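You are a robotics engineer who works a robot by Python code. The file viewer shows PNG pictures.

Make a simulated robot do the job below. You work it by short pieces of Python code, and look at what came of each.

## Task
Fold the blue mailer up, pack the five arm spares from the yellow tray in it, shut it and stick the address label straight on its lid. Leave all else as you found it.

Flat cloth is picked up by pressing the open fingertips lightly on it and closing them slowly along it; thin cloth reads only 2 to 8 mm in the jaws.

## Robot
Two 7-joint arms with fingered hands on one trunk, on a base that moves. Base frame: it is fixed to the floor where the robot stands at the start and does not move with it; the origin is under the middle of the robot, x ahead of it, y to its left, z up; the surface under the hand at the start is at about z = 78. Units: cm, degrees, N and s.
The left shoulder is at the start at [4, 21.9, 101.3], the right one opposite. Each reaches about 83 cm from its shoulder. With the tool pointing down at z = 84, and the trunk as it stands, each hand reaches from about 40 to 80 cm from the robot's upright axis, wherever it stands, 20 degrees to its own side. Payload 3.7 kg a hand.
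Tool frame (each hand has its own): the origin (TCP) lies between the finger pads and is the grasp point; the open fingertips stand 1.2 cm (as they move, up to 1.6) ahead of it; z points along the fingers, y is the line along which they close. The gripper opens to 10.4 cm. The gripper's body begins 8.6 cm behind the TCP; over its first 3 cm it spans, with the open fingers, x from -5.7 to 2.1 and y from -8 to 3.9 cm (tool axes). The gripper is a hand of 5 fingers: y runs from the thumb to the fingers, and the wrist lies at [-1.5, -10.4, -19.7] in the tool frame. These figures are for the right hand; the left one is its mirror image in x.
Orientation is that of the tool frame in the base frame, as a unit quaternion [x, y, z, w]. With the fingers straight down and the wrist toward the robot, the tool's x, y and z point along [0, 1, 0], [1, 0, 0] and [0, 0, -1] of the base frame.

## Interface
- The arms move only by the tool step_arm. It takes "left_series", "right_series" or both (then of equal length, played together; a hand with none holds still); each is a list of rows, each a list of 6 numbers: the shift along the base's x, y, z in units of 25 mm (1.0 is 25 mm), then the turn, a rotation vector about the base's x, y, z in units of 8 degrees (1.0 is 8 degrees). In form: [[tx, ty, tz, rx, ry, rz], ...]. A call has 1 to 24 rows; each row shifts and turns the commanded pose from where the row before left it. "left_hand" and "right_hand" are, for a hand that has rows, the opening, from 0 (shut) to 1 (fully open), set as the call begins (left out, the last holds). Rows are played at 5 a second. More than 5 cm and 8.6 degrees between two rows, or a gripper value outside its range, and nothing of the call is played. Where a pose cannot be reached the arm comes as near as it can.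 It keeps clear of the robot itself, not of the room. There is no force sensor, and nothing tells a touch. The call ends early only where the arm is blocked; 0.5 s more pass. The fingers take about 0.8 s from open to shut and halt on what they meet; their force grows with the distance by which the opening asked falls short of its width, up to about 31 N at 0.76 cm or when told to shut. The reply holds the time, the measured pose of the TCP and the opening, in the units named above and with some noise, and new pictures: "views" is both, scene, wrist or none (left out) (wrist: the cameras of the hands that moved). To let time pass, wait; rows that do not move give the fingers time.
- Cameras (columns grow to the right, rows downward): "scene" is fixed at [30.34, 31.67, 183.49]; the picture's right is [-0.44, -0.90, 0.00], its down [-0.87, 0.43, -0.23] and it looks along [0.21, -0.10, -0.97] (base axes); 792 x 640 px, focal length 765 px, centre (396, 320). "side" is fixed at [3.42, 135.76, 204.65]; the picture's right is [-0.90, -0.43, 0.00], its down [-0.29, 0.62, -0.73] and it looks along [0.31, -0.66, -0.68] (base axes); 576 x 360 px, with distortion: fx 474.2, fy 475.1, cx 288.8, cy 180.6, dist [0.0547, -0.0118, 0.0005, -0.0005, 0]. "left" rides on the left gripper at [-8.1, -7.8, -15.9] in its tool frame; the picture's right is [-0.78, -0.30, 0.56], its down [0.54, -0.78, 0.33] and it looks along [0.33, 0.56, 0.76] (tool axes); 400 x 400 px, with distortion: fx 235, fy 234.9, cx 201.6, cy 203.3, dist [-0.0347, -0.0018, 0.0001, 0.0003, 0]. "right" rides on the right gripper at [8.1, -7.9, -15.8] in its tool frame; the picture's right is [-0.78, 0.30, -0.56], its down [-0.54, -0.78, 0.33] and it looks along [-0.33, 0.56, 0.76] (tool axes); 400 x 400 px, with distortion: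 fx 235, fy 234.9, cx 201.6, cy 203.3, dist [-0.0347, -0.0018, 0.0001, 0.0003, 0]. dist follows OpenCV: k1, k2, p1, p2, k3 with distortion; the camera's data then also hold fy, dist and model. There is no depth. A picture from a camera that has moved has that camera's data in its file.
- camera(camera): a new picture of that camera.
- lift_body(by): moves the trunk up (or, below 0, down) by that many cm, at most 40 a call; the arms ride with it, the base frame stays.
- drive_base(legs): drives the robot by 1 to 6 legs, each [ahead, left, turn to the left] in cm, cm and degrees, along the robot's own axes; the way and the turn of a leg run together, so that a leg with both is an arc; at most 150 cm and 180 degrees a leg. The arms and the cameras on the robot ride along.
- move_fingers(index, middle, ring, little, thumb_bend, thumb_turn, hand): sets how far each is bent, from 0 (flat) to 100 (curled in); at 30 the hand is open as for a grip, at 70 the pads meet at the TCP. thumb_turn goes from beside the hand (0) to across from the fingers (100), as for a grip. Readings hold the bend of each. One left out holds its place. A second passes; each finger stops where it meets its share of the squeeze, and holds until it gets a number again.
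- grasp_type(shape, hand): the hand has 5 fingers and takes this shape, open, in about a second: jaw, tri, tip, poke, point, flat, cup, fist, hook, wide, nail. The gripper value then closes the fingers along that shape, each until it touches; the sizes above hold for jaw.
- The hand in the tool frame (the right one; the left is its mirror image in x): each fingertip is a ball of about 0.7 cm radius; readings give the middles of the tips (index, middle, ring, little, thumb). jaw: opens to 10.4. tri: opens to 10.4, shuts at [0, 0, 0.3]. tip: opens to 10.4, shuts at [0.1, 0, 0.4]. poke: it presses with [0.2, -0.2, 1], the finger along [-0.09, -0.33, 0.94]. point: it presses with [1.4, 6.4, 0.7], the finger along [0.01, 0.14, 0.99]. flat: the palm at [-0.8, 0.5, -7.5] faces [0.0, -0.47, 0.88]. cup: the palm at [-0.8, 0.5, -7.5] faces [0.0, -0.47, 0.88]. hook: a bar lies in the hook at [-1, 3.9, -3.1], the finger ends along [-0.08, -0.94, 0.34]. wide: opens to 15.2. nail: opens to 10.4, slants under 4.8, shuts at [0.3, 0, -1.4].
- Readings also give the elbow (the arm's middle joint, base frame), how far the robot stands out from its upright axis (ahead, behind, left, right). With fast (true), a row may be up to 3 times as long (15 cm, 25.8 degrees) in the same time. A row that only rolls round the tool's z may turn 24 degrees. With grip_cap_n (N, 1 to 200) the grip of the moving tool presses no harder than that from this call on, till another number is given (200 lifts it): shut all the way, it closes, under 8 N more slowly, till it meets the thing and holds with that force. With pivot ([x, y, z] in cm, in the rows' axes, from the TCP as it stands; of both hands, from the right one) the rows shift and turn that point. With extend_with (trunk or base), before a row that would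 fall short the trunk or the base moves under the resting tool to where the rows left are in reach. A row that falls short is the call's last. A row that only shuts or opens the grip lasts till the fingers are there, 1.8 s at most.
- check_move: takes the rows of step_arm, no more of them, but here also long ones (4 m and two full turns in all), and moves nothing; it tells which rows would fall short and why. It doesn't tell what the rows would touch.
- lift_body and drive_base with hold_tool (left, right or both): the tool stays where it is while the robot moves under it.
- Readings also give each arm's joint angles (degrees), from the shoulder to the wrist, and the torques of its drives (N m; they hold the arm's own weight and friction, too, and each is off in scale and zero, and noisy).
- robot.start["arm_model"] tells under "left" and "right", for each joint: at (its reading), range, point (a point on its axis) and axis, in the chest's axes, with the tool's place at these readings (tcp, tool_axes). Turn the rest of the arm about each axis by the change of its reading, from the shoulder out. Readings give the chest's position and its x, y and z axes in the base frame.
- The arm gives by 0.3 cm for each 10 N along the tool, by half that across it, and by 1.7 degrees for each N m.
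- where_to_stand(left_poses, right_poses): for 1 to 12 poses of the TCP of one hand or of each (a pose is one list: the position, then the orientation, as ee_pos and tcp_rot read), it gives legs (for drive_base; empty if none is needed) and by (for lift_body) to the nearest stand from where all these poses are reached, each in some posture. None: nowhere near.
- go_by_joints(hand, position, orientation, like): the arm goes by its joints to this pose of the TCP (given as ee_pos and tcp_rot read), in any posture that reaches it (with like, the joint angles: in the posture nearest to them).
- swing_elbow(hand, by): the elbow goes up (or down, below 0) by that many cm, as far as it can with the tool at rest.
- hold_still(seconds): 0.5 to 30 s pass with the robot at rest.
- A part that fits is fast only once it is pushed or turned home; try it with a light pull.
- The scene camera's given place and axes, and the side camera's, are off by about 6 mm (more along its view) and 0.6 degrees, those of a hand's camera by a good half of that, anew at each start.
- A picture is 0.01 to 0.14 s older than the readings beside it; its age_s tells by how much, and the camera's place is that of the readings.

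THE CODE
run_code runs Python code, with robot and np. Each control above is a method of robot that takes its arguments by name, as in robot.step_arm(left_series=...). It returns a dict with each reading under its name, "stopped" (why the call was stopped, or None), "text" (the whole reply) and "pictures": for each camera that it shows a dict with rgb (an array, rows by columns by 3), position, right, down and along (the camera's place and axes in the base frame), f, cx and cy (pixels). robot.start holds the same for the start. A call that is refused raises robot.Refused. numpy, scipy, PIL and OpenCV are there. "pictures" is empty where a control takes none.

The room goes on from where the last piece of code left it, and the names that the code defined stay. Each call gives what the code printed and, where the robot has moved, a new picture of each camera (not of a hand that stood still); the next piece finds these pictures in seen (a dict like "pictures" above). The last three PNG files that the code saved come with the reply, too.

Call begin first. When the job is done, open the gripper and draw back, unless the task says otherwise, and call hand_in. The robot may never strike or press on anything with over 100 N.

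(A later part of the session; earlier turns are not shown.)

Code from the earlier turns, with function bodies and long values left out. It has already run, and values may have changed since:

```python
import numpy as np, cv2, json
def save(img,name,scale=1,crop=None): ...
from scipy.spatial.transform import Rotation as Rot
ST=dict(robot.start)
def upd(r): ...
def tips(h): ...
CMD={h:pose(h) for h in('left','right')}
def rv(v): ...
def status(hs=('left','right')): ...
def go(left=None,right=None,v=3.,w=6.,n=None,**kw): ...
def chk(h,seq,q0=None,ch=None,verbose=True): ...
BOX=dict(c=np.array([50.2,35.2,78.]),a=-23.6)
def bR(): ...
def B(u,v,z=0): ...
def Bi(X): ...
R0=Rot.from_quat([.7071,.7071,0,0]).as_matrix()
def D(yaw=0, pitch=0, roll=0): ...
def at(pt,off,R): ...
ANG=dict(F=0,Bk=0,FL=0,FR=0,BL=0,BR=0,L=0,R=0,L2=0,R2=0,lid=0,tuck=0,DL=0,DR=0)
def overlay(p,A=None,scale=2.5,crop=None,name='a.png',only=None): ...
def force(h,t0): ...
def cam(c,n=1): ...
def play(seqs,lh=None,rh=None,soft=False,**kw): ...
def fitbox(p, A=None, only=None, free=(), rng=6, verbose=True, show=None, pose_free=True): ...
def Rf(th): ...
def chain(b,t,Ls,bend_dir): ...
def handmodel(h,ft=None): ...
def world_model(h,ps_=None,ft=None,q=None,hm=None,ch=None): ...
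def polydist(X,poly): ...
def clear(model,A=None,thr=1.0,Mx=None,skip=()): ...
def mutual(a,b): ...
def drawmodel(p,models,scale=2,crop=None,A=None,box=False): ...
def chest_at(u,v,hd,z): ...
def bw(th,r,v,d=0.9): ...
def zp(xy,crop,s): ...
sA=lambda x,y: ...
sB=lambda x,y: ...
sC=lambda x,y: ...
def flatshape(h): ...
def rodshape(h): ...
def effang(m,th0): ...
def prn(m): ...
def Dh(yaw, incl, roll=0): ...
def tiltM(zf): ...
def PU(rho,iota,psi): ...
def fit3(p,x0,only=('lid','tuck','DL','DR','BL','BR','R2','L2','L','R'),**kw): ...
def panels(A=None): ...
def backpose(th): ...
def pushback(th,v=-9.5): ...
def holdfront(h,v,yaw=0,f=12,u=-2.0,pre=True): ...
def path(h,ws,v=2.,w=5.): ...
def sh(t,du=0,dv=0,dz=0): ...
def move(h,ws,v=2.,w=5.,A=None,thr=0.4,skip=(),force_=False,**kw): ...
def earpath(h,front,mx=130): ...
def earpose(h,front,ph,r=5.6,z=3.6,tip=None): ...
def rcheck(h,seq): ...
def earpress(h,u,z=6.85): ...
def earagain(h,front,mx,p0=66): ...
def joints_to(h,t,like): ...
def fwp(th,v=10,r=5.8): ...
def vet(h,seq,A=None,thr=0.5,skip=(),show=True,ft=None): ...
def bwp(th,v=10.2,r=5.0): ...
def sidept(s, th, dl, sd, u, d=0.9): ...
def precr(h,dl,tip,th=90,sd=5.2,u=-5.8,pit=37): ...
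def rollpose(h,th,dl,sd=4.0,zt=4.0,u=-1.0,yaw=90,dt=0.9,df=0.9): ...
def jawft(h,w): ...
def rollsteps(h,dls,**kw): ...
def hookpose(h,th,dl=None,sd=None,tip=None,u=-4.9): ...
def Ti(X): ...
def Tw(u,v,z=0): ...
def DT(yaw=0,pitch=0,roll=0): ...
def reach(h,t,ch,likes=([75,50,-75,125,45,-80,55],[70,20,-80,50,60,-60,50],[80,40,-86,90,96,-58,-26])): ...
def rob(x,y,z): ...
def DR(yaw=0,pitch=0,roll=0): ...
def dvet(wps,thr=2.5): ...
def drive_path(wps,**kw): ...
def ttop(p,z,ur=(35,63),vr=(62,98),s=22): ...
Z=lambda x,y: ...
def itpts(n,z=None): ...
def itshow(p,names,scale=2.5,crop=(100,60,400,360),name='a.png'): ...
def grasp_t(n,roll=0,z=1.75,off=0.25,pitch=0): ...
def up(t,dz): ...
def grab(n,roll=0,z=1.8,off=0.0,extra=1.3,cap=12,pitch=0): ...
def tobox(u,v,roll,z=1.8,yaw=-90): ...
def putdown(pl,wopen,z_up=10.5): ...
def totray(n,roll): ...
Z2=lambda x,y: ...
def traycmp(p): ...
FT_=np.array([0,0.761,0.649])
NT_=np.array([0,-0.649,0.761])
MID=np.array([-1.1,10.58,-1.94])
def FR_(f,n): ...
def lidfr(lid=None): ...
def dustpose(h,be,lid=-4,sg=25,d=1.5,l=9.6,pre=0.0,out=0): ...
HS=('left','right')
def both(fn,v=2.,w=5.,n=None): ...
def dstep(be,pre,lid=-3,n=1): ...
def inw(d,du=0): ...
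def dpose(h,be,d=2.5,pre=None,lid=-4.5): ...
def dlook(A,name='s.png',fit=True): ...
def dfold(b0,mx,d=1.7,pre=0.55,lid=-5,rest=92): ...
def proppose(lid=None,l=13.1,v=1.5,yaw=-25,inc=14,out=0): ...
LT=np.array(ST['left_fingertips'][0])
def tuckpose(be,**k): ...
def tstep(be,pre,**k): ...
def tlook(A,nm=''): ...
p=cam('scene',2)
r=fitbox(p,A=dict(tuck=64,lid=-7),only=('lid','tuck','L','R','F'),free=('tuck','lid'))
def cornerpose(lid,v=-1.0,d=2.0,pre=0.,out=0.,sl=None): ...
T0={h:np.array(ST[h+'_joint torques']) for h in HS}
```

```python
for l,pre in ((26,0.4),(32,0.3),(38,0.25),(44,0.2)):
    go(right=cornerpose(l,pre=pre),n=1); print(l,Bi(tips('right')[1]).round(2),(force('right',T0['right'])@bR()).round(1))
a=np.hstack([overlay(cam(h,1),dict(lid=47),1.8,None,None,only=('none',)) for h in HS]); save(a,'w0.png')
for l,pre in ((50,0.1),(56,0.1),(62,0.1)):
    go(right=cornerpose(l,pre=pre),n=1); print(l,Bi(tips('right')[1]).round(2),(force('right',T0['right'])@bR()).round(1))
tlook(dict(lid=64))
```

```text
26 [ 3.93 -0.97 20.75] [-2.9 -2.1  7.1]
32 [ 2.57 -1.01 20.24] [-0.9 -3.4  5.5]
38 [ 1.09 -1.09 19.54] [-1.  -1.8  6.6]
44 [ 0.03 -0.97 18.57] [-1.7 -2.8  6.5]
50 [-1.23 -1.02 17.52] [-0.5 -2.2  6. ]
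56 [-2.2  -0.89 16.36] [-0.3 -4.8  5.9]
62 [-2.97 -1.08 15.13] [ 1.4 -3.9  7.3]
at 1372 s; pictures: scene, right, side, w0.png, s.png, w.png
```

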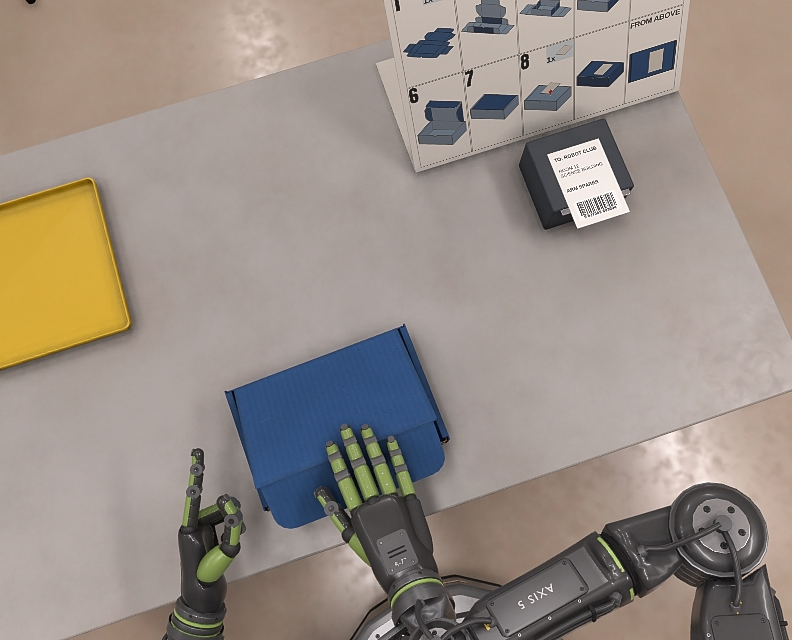

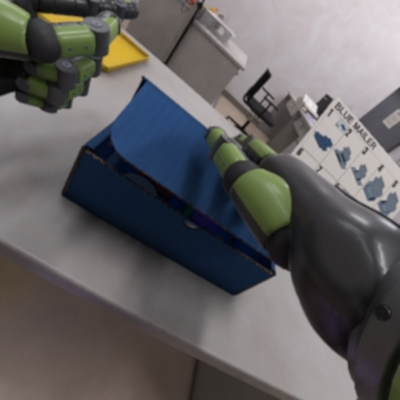

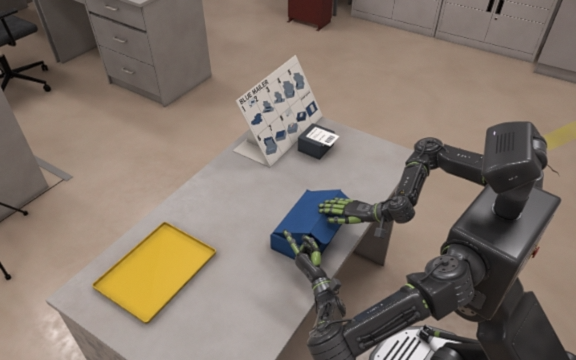

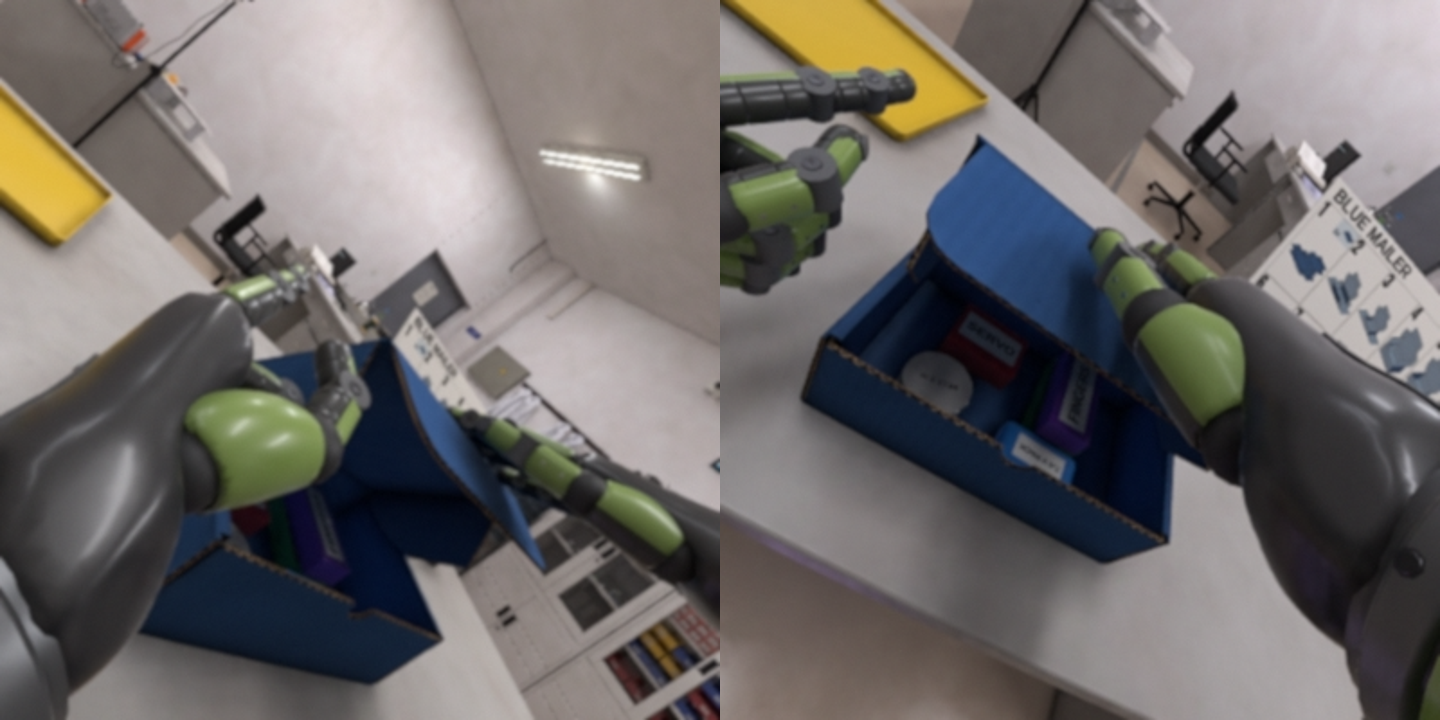

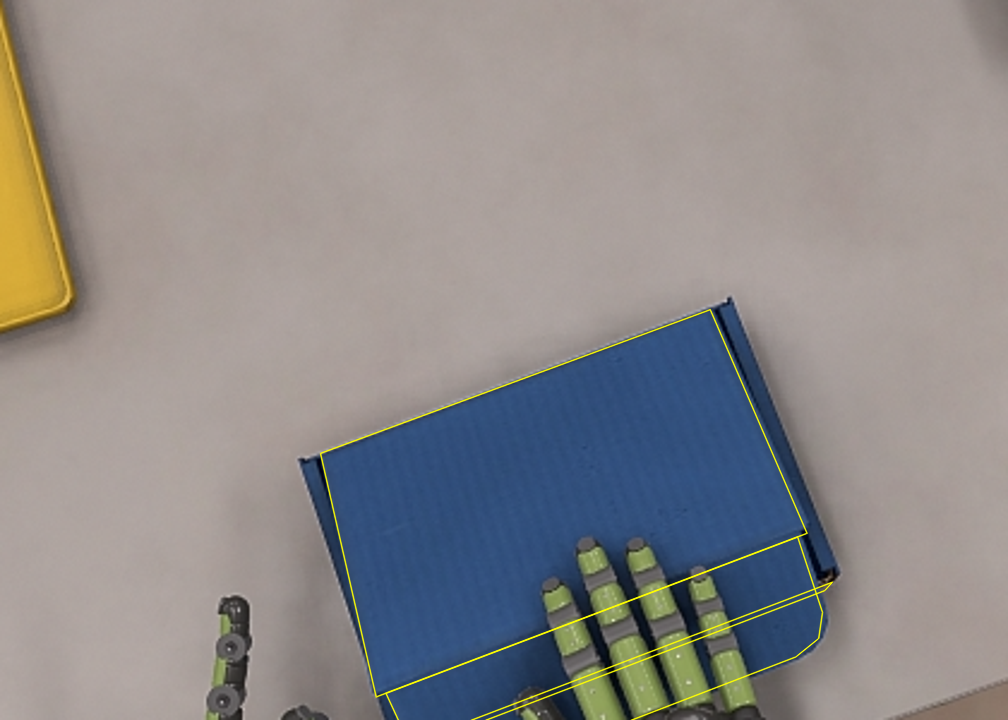

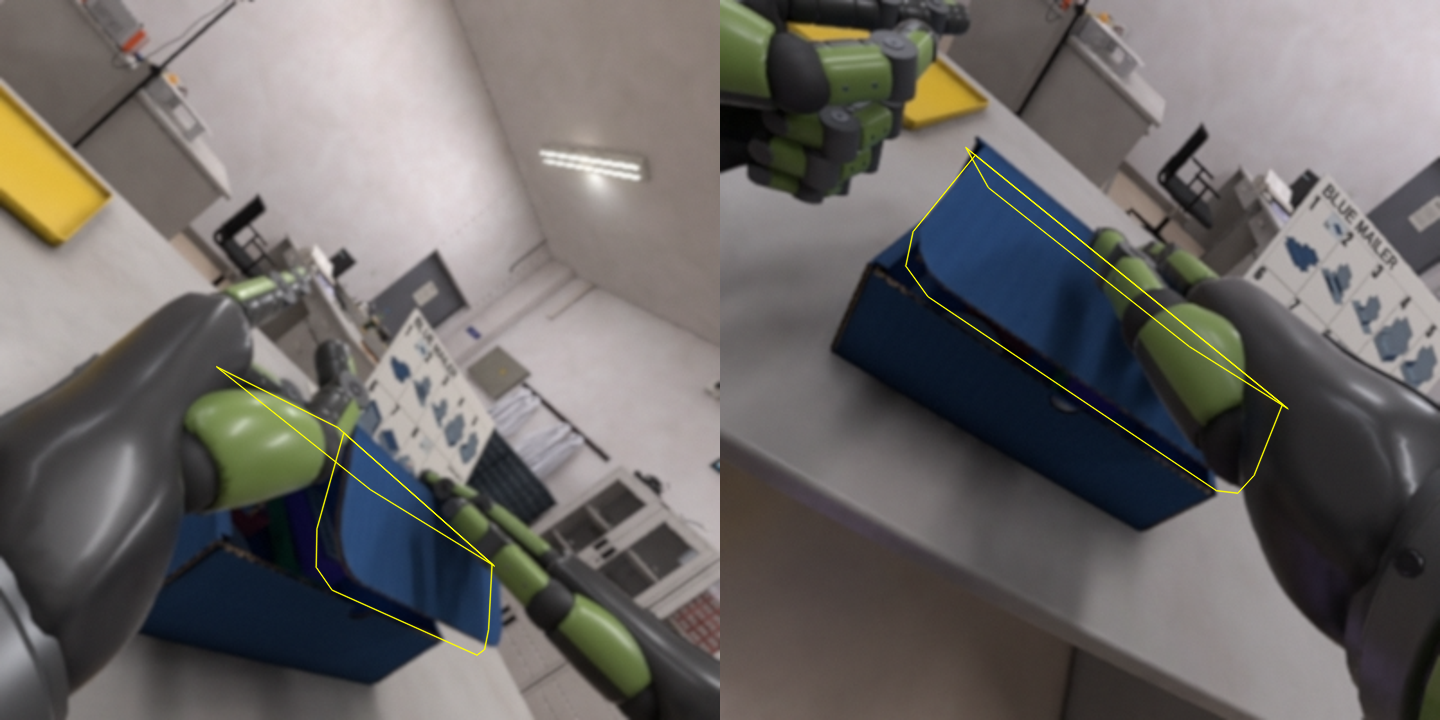

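```python
play({'right':[cornerpose(l,pre=0.1,sl=np.interp(l,[62,78],[22,18])) for l in (67,72,76)]}); print(Bi(tips('right')[1]),(force('right',T0['right'])@bR()).round(1))
play({'right':[cornerpose(l,out=o,sl=24) for l,o in ((68,0),(60,0),(52,0),(45,0.2),(40,1),(38,3))]})
move('right',[sh(CMD['right'],-3,-12,4)],A=dict(lid=42),thr=0.2)
p=cam('scene',3); r=fitbox(p,A=dict(tuck=60,lid=42),only=('lid','tuck','L','R'),free=('tuck','lid'),pose_free=False); ANG.update(r); tlook(None)
```

```text
[-4.5  -0.83 11.7 ] [ 4.6 -2.6  4.1]
vet right ik 0.00  {} other (13.3, 'thumb3', 'thumb3') printer 31.8
BOX [43.72 34.61 78.  ] -5.39 n 113 med 0.28 {'tuck': 61.0, 'lid': 51.1}
at 1377 s; pictures: scene, right, side, s.png, w.png
```

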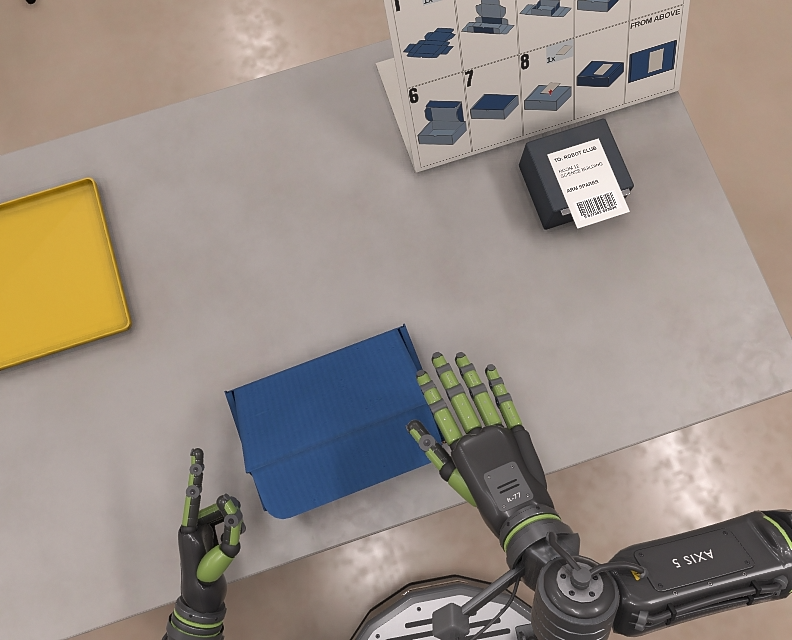

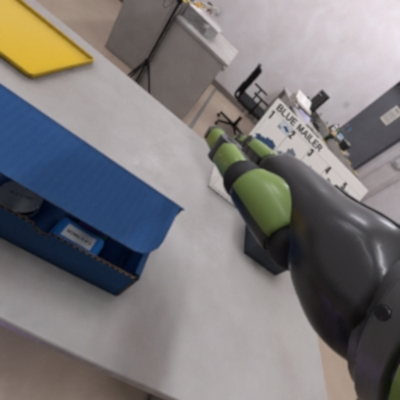

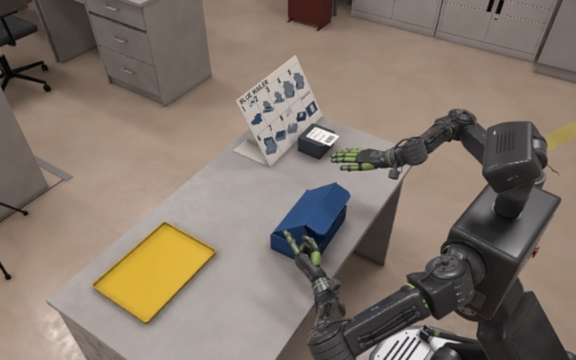

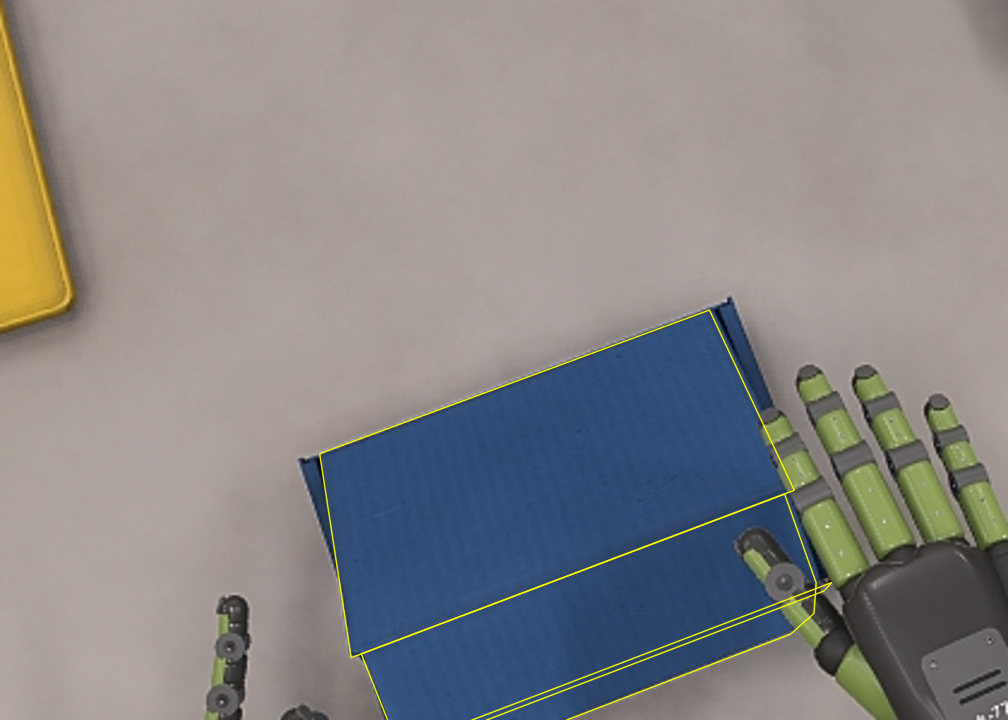

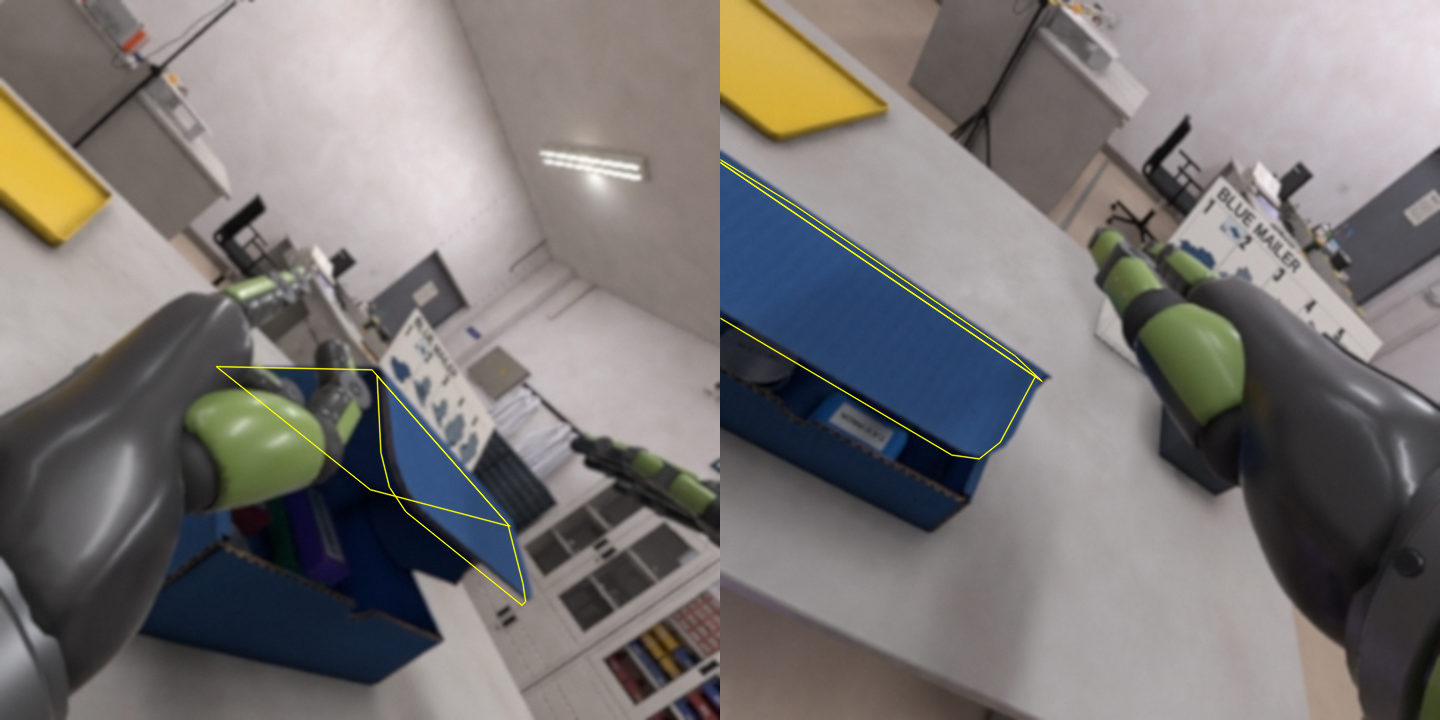

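```python
ANG.update(tuck=59)
yy=np.radians(-65); R1=FR_([np.cos(yy),np.sin(yy),-0.2],[np.sin(yy),-np.cos(yy),0])
move('left',[(B(-6,24,24),R1),(B(-2,26,24),D(-55,15))],v=2.5,w=6)
upd(robot.grasp_type(shape='jaw',hand='left')); upd(robot.grasp_type(shape='jaw',hand='right')); go(left=(None,None),right=(None,None),lh=1.0,rh=0.39,n=3)
x0,y0,h0=ST['robot x, y, heading']; drive_path([(*B(-49,0)[:2],h0)]); status()
bs=lambda du=0,dz=0:(B(9.5+du,0.5,4.8+dz),D(-87,0,0))
wL=[(B(8,22,18),D(-80,5)),bs(3,10),bs(3,0),bs(0.4,0)]
sL=path('left',wL,2.5,6); vet('left',sL,None,0.3); chk('left',sL); vet('left',[bs()],None,0.8); print(ST['left_fingertips'],ST['right_fingertips'])
```

```text
vet left ik 0.02  {} other (24.5, 'thumb3', 'thumb3') printer 55.7
drive {} printer 28.7
stand [-5.32, 39.13, -15.9] None
left p [ 51.15  59.61 102.11] err [0. 0. 0.] 0.0deg w 10.37 q [ 123   81 -115   98  -56   52  144]
right p [39.05 22.34 99.61] err [0. 0. 0.] 0.0deg w 3.96 q [ 86  35 -77 127  42 -87  76]
vet left ik 0.00  {} other (13.4, 'index1', 'index2') printer 31.3
left max err 0.00 q [  93.   28. -115.   65.  -42.   46.  118.]
vet left ik 0.00  {'Bk:thumb2': 0.0, 'lid:thumb2': 0.0, 'Bk:index2': 0.1, 'lid:index2': 0.1, 'Bk:index3': 0.2, 'Bk:thumb3': 0.2, 'lid:thumb3': 0.5, 'Bk:index1': 0.7, 'lid:index3': 0.7, 'lid:index1': 0.7} other (14.1, 'palm', 'index3') printer 31.3
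[[-0.6, 5.9, 0.29], [1.13, 5.94, 0.33], [2.73, 5.89, 0.01], [4.35, 5.67, -1.9], [0.02, -6.01, 0.24]] [[0.53, 2.71, 0.39], [-1.06, 2.73, 0.44], [-2.68, 2.8, -0.02], [-4.23, 3.0, -1.17], [-0.02, -2.77, 0.26]]
at 1388 s; pictures: scene, right, left, side
```

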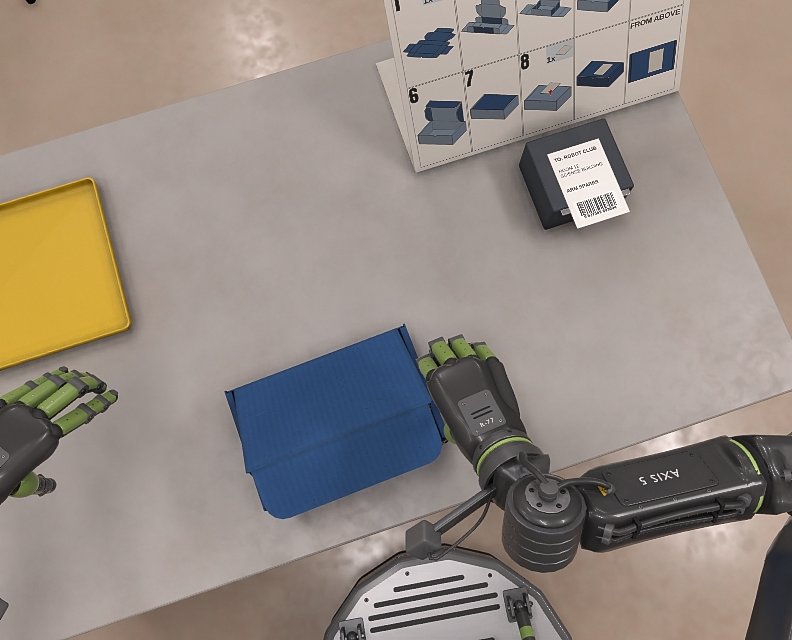

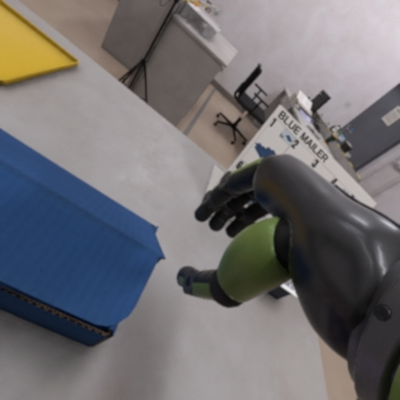

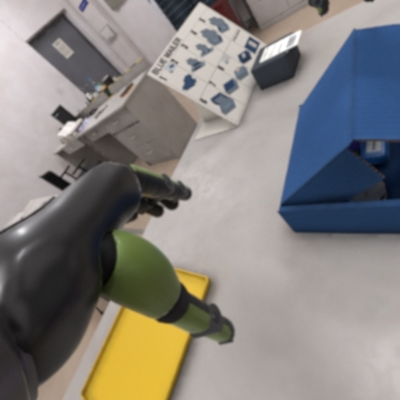

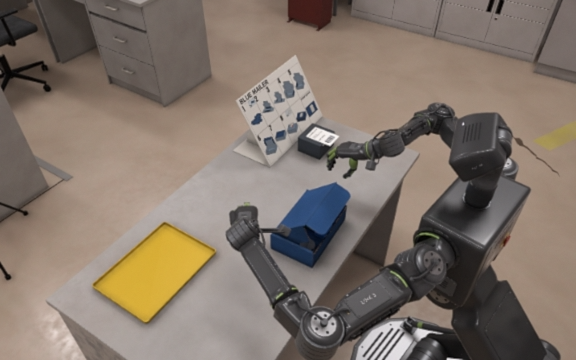

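```python
move('left',wL,v=2.5,w=6,thr=0.3); go(left=bs(0.1,0),n=2)
JF=np.array(ST['right_fingertips']); TT=JF[4].copy(); FF=(JF[0]+JF[1])/2; FF[0]=0
def shutpose(lid,be,s=3.8,v=0.0,pitch=None,dth=0.9):
    Hh,e,o=lidfr(lid); b=np.radians(be); r=e*np.cos(b)-o*np.sin(b); n=o*np.cos(b)+e*np.sin(b); Pt=Hh+15.45*e+s*r+dth*n+[0,v,0]
    if pitch is None:   # pitch at which the fingertips lie on the lid
        dvec=FF-TT; best=None
        for pt in np.arange(-10,70,0.25):
            Pf=Pt+(rv([0,-pt,0])@R0)@dvec; g=abs((Pf-Hh)@o-0.87)
            if best is None or g<best[0]: best=(g,pt)
        pitch=best[1]
    return at(B(*Pt),TT,D(0,pitch)),pitch
for lid,be,s,pt in ((51,58,4.8,22),(51,80,4.6,22),(53,100,4.2,None),(55,106,4.0,None),(63,106,3.9,None),(72,105,3.8,None)):
    t,pt=shutpose(lid,be,s,pitch=pt); print(lid,be,pt,Bi(t[0]+t[1]@TT).round(1),Bi(t[0]+t[1]@FF).round(1),end=' '); vet('right',[t],dict(lid=lid,tuck=be),0.4)
p=cam('scene',2); overlay(p,None,2.4,(130,260,550,560),'s.png',only=('lid','tuck','F'))
```

```text
vet left ik 0.00  {} other (13.4, 'index1', 'index2') printer 31.3
51 58 22 [-8.6  0.  16.7] [-3.5  0.  18.6] vet right ik 0.00  {'tuck:thumb3': 0.0} other (5.6, 'index2', 'camera') printer 33.0
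51 80 22 [-7.9  0.  15.1] [-2.7  0.  17. ] vet right ik 0.00  {'lid:middle3': -0.5, 'lid:index3': -0.5, 'lid:ring3': -0.2, 'tuck:thumb3': 0.0, 'tuck:ring3': 0.1, 'tuck:index3': 0.2, 'tuck:middle3': 0.3} other (5.3, 'index1', 'camera') printer 32.5
53 100 33.75 [-6.9 -0.  13.6] [-2.2  0.  16.5] vet right ik 0.00  {'lid:middle3': 0.0, 'lid:index3': 0.0, 'tuck:thumb3': 0.0, 'lid:ring3': 0.2} other (5.5, 'index1', 'camera') printer 31.6
55 106 30.25 [-6.6 -0.  13. ] [-1.8  0.  15.7] vet right ik 0.00  {'lid:middle3': -0.0, 'lid:index3': 0.0, 'tuck:thumb3': -0.0, 'lid:ring3': 0.2} other (5.3, 'index1', 'camera') printer 31.6
63 106 36.0 [-7.3  0.  11. ] [-2.7  0.  14.1] vet right ik 0.00  {'lid:middle3': -0.0, 'lid:index3': 0.0, 'tuck:thumb3': -0.0, 'lid:ring3': 0.3} other (6.3, 'index1', 'camera') printer 31.1
72 105 43.0 [-7.7  0.   8.7] [-3.6  0.  12.3] vet right ik 0.00  {'lid:middle3': -0.0, 'lid:index3': 0.0, 'tuck:thumb3': 0.0, 'lid:ring3': 0.3} other (7.8, 'index1', 'camera') printer 30.8
at 1393 s; pictures: scene, left, side, s.png
```

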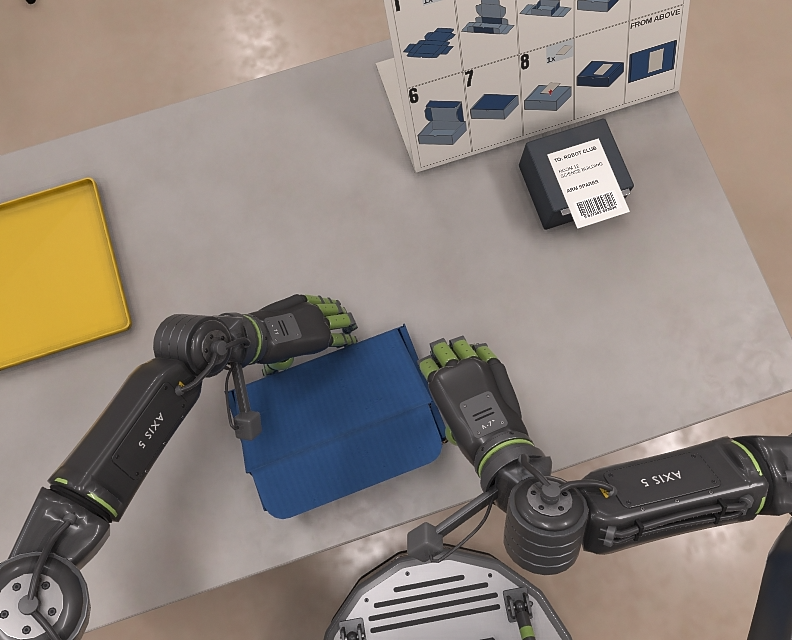

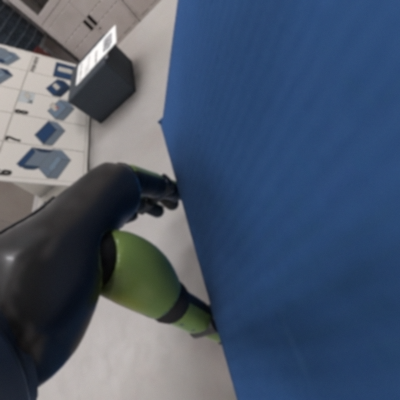

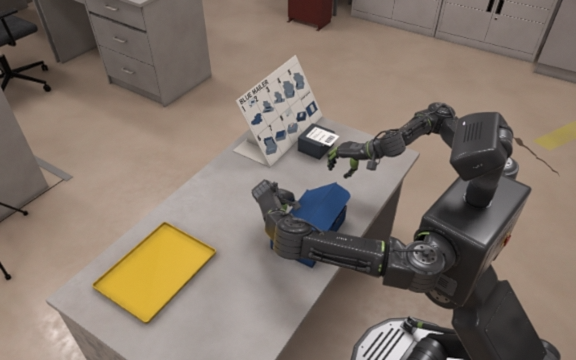

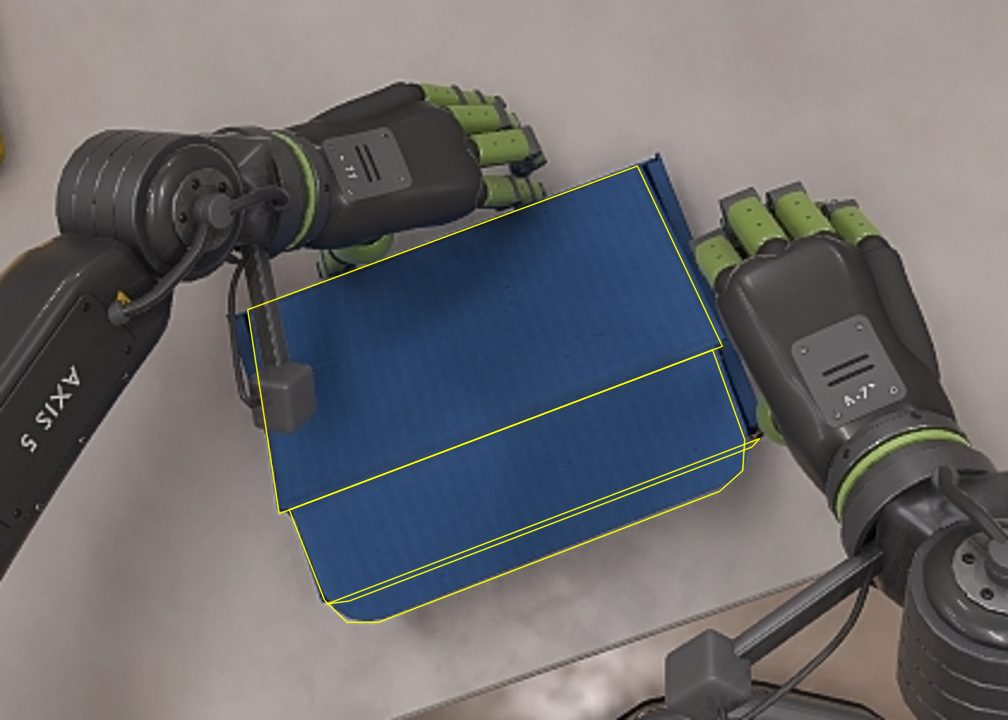

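```python
go(right=(None,None),rh=0.46,n=3); JF=np.array(ST['right_fingertips']); TT=JF[4].copy(); FF=(JF[0]+JF[1])/2; FF[0]=0
def sp(lid,be,s,extra=0,dth=0.9,pmin=-90):
    _,pt=shutpose(lid,be,s,dth=dth); return shutpose(lid,be,s,pitch=max(pmin,pt+extra),dth=dth)[0]
move('right',[sp(51,58,4.7,0,5,20),sp(51,58,4.7,0,1.4,20)],v=2,w=5,thr=0.2)
T0={h:np.array(ST[h+'_joint torques']) for h in HS}
def sstep(t,tag=''):
    go(right=t,v=1,w=4); T=Bi(tips('right')); print(tag,'thumb',T[4].round(2),'mid',T[1].round(2),ST['right_grip_width'],[(force(h,T0[h])@bR()).round(1).tolist() for h in HS])
for be in (62,70,78,86,94): sstep(sp(51,be,np.interp(be,[58,106],[4.7,4.1]),4,0.9,20),be)
def slook(A):
    p=cam('scene',2); a=overlay(p,A,3.2,(210,350,480,540),None,only=('lid','tuck')); save(a,'s.png'); overlay(cam('right',1),A,2.2,None,'r.png',only=('tuck','F'))
slook(dict(lid=51,tuck=94))
```

```text
vet right ik 0.00  {} other (5.3, 'index2', 'camera') printer 30.2
62 thumb [-8.57  0.2  16.37] mid [-2.46 -0.92 18.51] 4.71 [[-0.9, 0.8, 0.7], [-1.6, -0.8, 2.1]]
70 thumb [-8.12  0.22 15.72] mid [-2.01 -0.9  17.86] 4.81 [[0.0, 0.1, 0.1], [-0.1, -1.1, 0.4]]
78 thumb [-7.91  0.16 15.18] mid [-1.79 -0.96 17.32] 4.82 [[-0.9, 0.6, 0.8], [0.3, 0.7, -0.7]]
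86 thumb [-7.52  0.08 14.75] mid [-1.4  -1.04 16.86] 4.8 [[-0.1, 0.7, 0.4], [-1.3, 0.8, 0.3]]
94 thumb [-7.12  0.13 14.37] mid [-0.96 -0.99 16.56] 4.86 [[1.3, 0.2, 0.5], [-3.2, -0.7, 1.4]]
at 1400 s; pictures: scene, right, left, side, s.png, r.png
```

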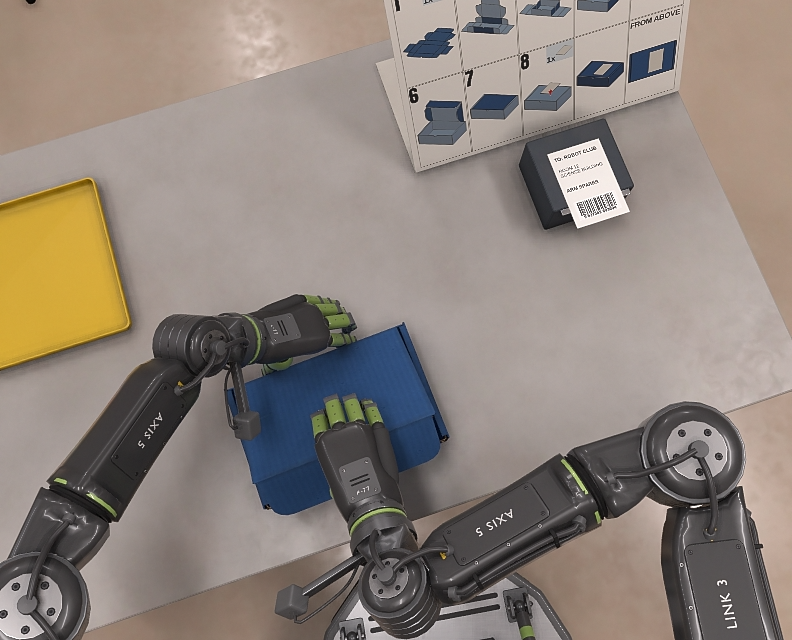

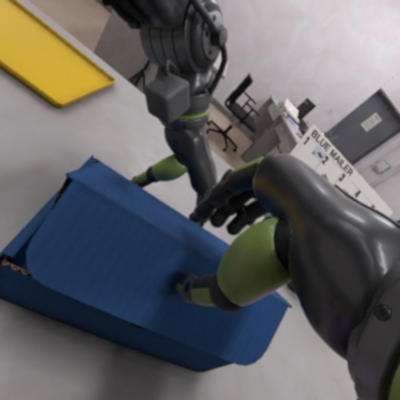

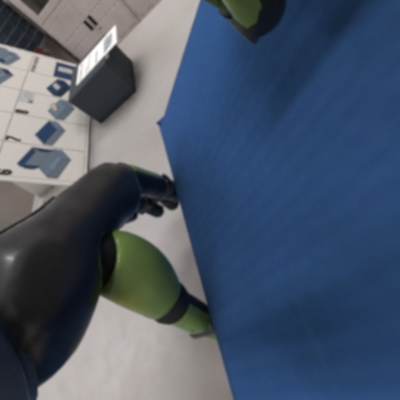

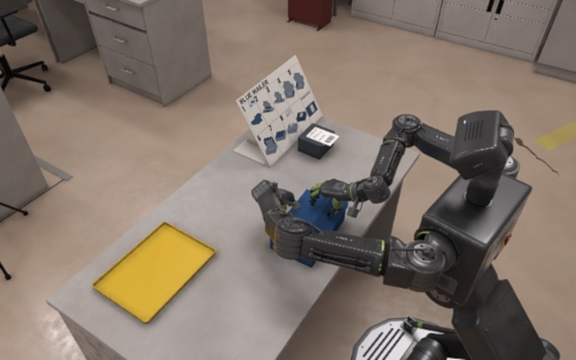

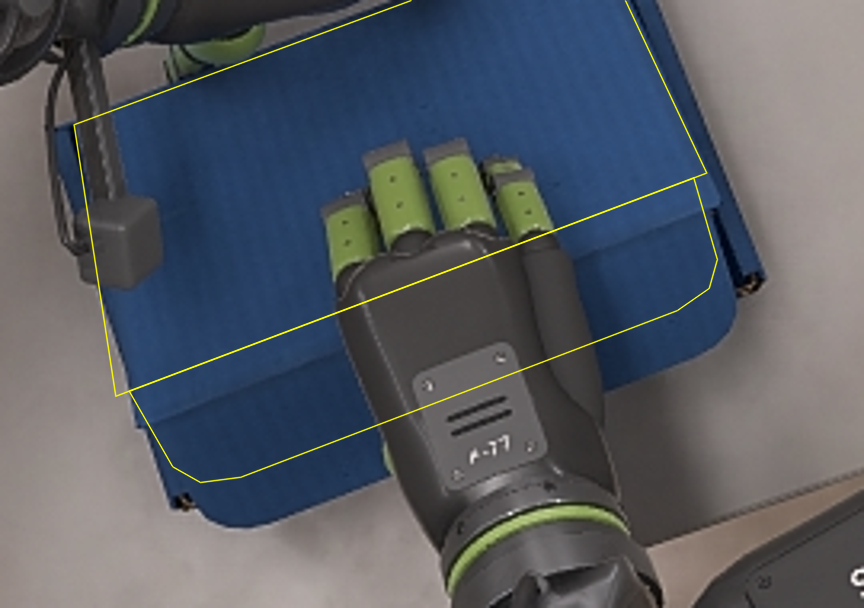

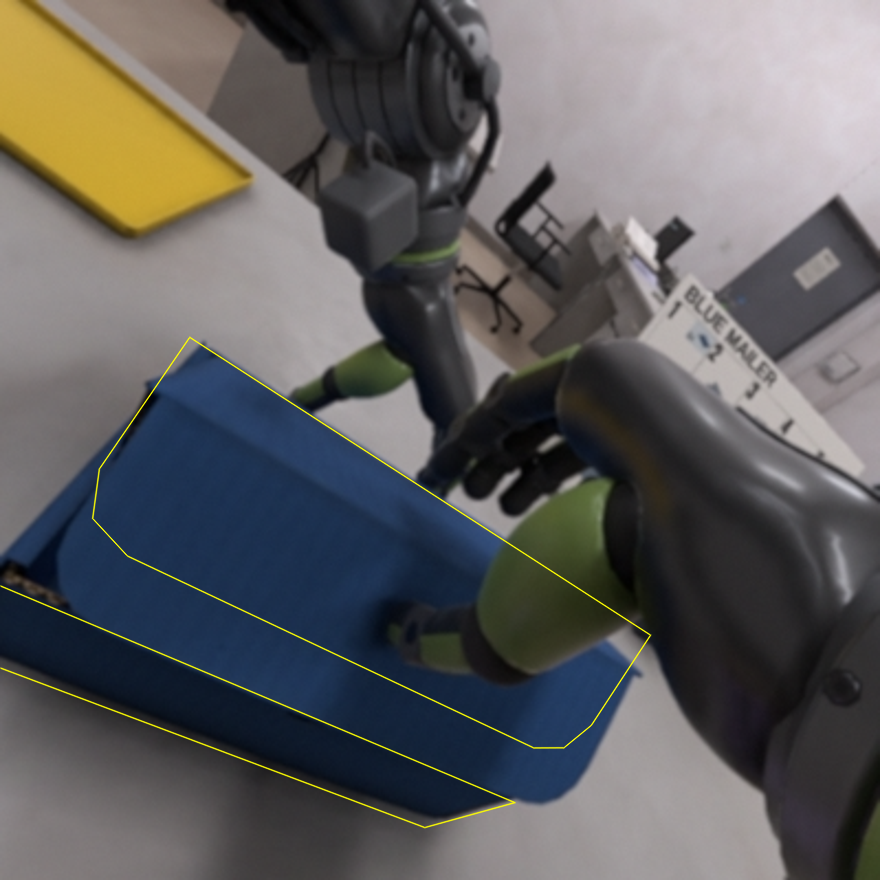

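```python
print(ANG,BOX)
status()
```

```text
{'F': 89.5, 'Bk': 89, 'FL': 90, 'FR': 90, 'BL': 90, 'BR': 90, 'L': 90, 'R': 90, 'L2': 180, 'R2': 180, 'lid': 51.1, 'tuck': 59, 'DL': 96.2, 'DR': 98.7, 'tilt': 0, 'lift': 0, 'roll': 0} {'c': array([43.72, 34.61, 78.  ]), 'a': np.float64(-5.3893389473965705)}
left p [53.27 34.11 82.85] err [-0.06 -0.09  0.05] 0.2deg w 9.82 q [  92   29 -114   66  -45   46  120]
right p [39.73 35.1  93.88] err [0.03 0.09 0.08] 0.3deg w 4.86 q [ 87   9 -94 117  29 -96  96]
at 1400 s; pictures: none, as the robot has not moved
```

```python
A=dict(ANG,lid=60,tuck=72)
p=cam('scene',2); overlay(p,A,2.4,(100,200,520,520),'s.png',only=('lid','tuck','F'))
q=cam('side',2); overlay(q,A,4,(150,60,400,260),'sd.png',only=('lid','tuck','F'))
save(np.hstack([overlay(cam(h,1),A,1.8,None,None,only=('tuck','lid')) for h in HS]),'w.png')
print(Bi(tips('right')).round(2)); print(Bi(tips('left')).round(2))
print(FT_,NT_,MID,LT,TT,FF)
```

```text
[[-0.96  0.75 16.53]
 [-0.96 -0.99 16.56]
 [-1.09 -2.53 16.92]
 [-1.36 -4.14 18.17]
 [-7.12  0.13 14.37]]
[[ 9.29 -5.52  4.56]
 [11.01 -5.47  4.52]
 [12.61 -5.33  4.85]
 [14.21 -5.02  6.76]
 [ 9.27  6.3   4.74]]
[0.   0.76 0.65] [ 0.   -0.65  0.76] [-1.1  10.58 -1.94] [-1.17  9.63 -2.53] [-0.02 -3.24  0.29] [0.   3.1  0.41]
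at 1400 s; pictures: s.png, sd.png, w.png
```

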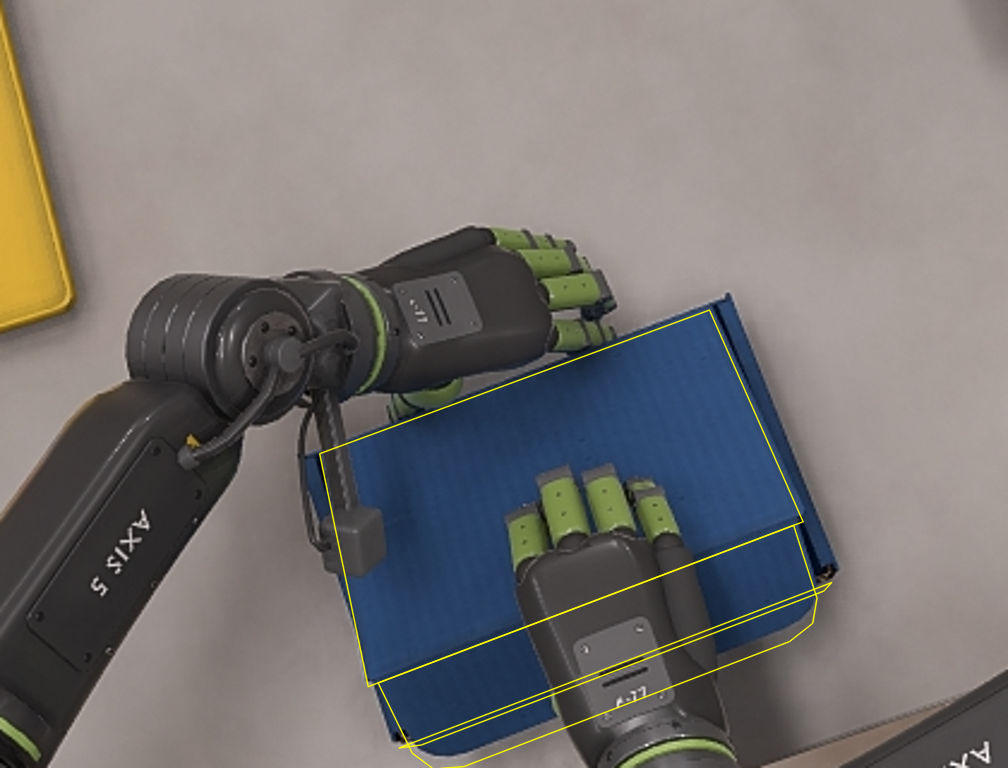

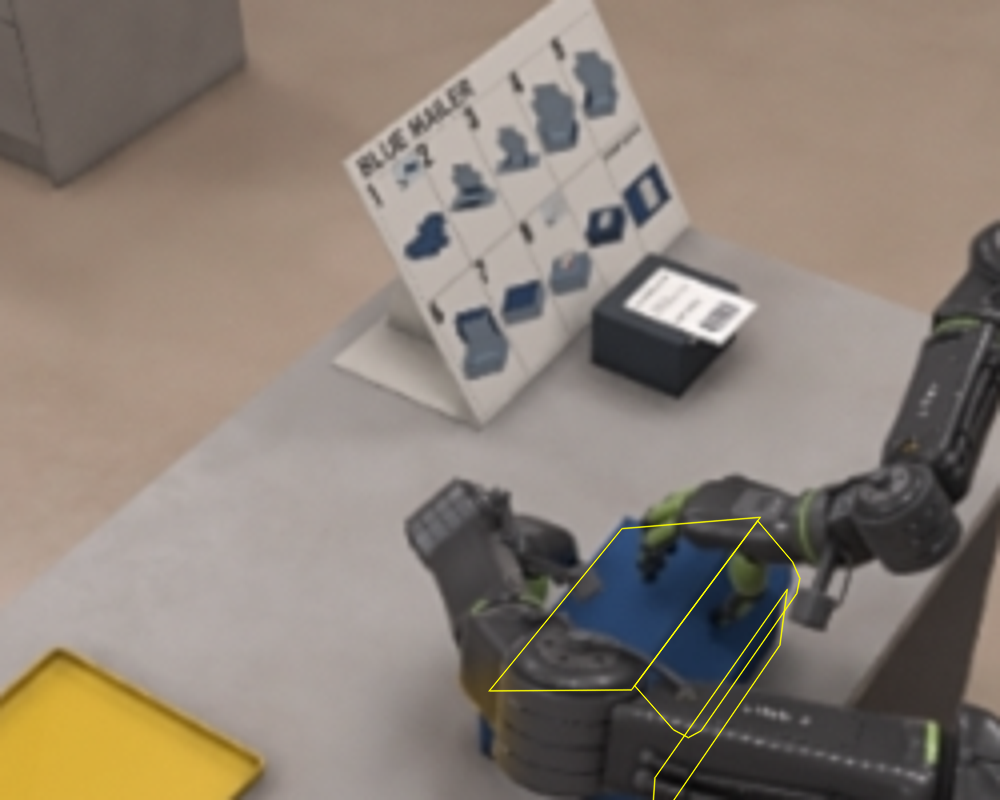

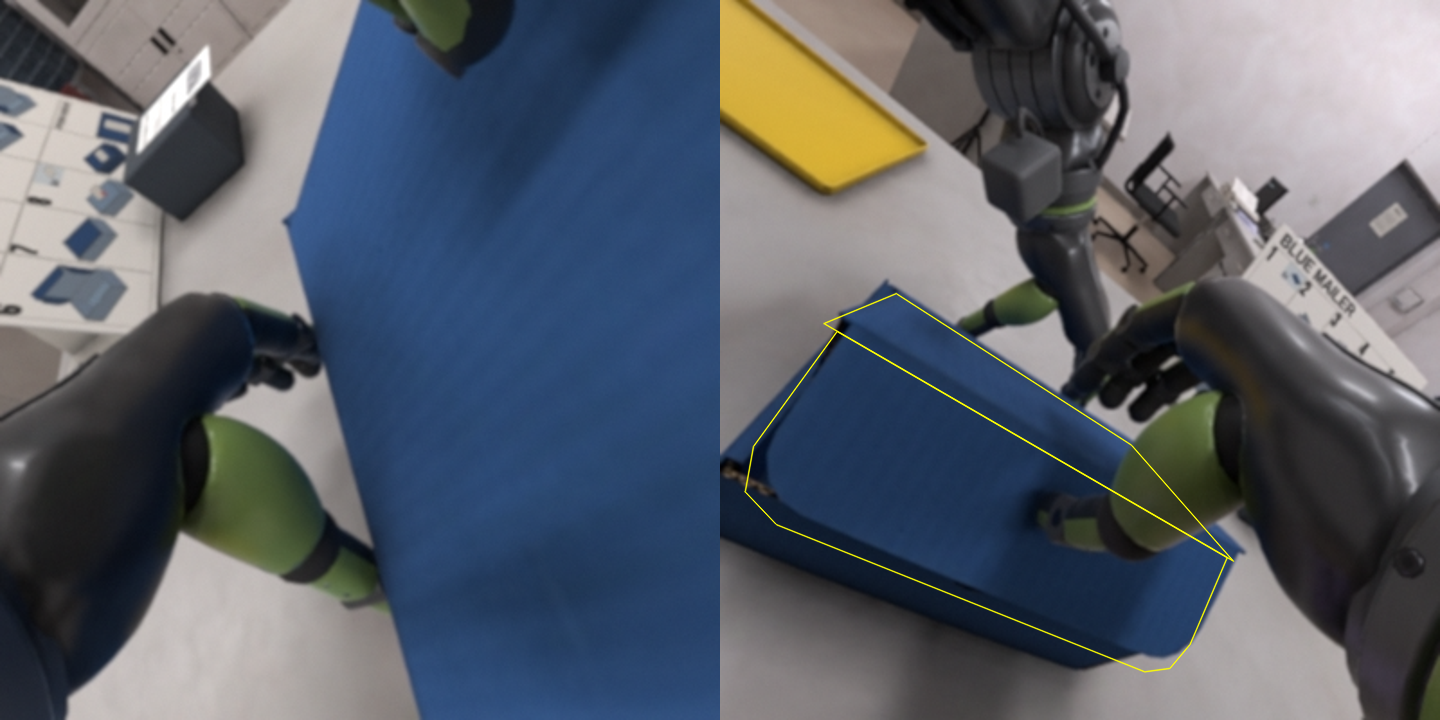

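```python
p0,R_=CMD['right']
go(right=(p0+bR()@np.array([-2.6,0,2.6]),None),v=1)
print(Bi(tips('right')).round(2))
A=dict(ANG,lid=54,tuck=59)
slook(A)
for a in [(55,62,5.2),(56,72,5.1),(57,82,5),(57,92,5),(57.5,100,5),(58,105,5),(62,105,4.5),(66,104,3.8),(71,102,3.0)]:
    t,pt=shutpose(*a); print(a,pt,Bi(t[0]+t[1]@TT).round(2),Bi(t[0]+t[1]@FF).round(2))
```

```text
[[-3.52  0.68 19.3 ]
 [-3.52 -1.06 19.32]
 [-3.65 -2.6  19.68]
 [-3.94 -4.2  20.94]
 [-9.52  0.12 17.24]]
(55, 62, 5.2) 17.75 [-9.49 -0.   15.01] [-3.42  0.02 16.83]
(56, 72, 5.1) 25.25 [-9.19  0.   13.91] [-3.41  0.02 16.51]
(57, 82, 5) 31.0 [-8.75  0.   12.92] [-3.25  0.02 16.09]
(57, 92, 5) 35.5 [-8.14 -0.   12.28] [-2.91  0.02 15.86]
(57.5, 100, 5) 37.25 [-7.63 -0.   11.7 ] [-2.51  0.02 15.44]
(58, 105, 5) 37.5 [-7.28 -0.   11.34] [-2.18  0.02 15.1 ]
(62, 105, 4.5) 31.25 [-7.4  -0.   10.74] [-1.91  0.02 13.93]
(66, 104, 3.8) 25.0 [-7.53 -0.   10.37] [-1.74  0.02 12.94]
(71, 102, 3.0) 20.0 [-7.75  0.    9.84] [-1.75  0.02 11.89]
at 1401 s; pictures: scene, right, left, side, s.png, r.png
```

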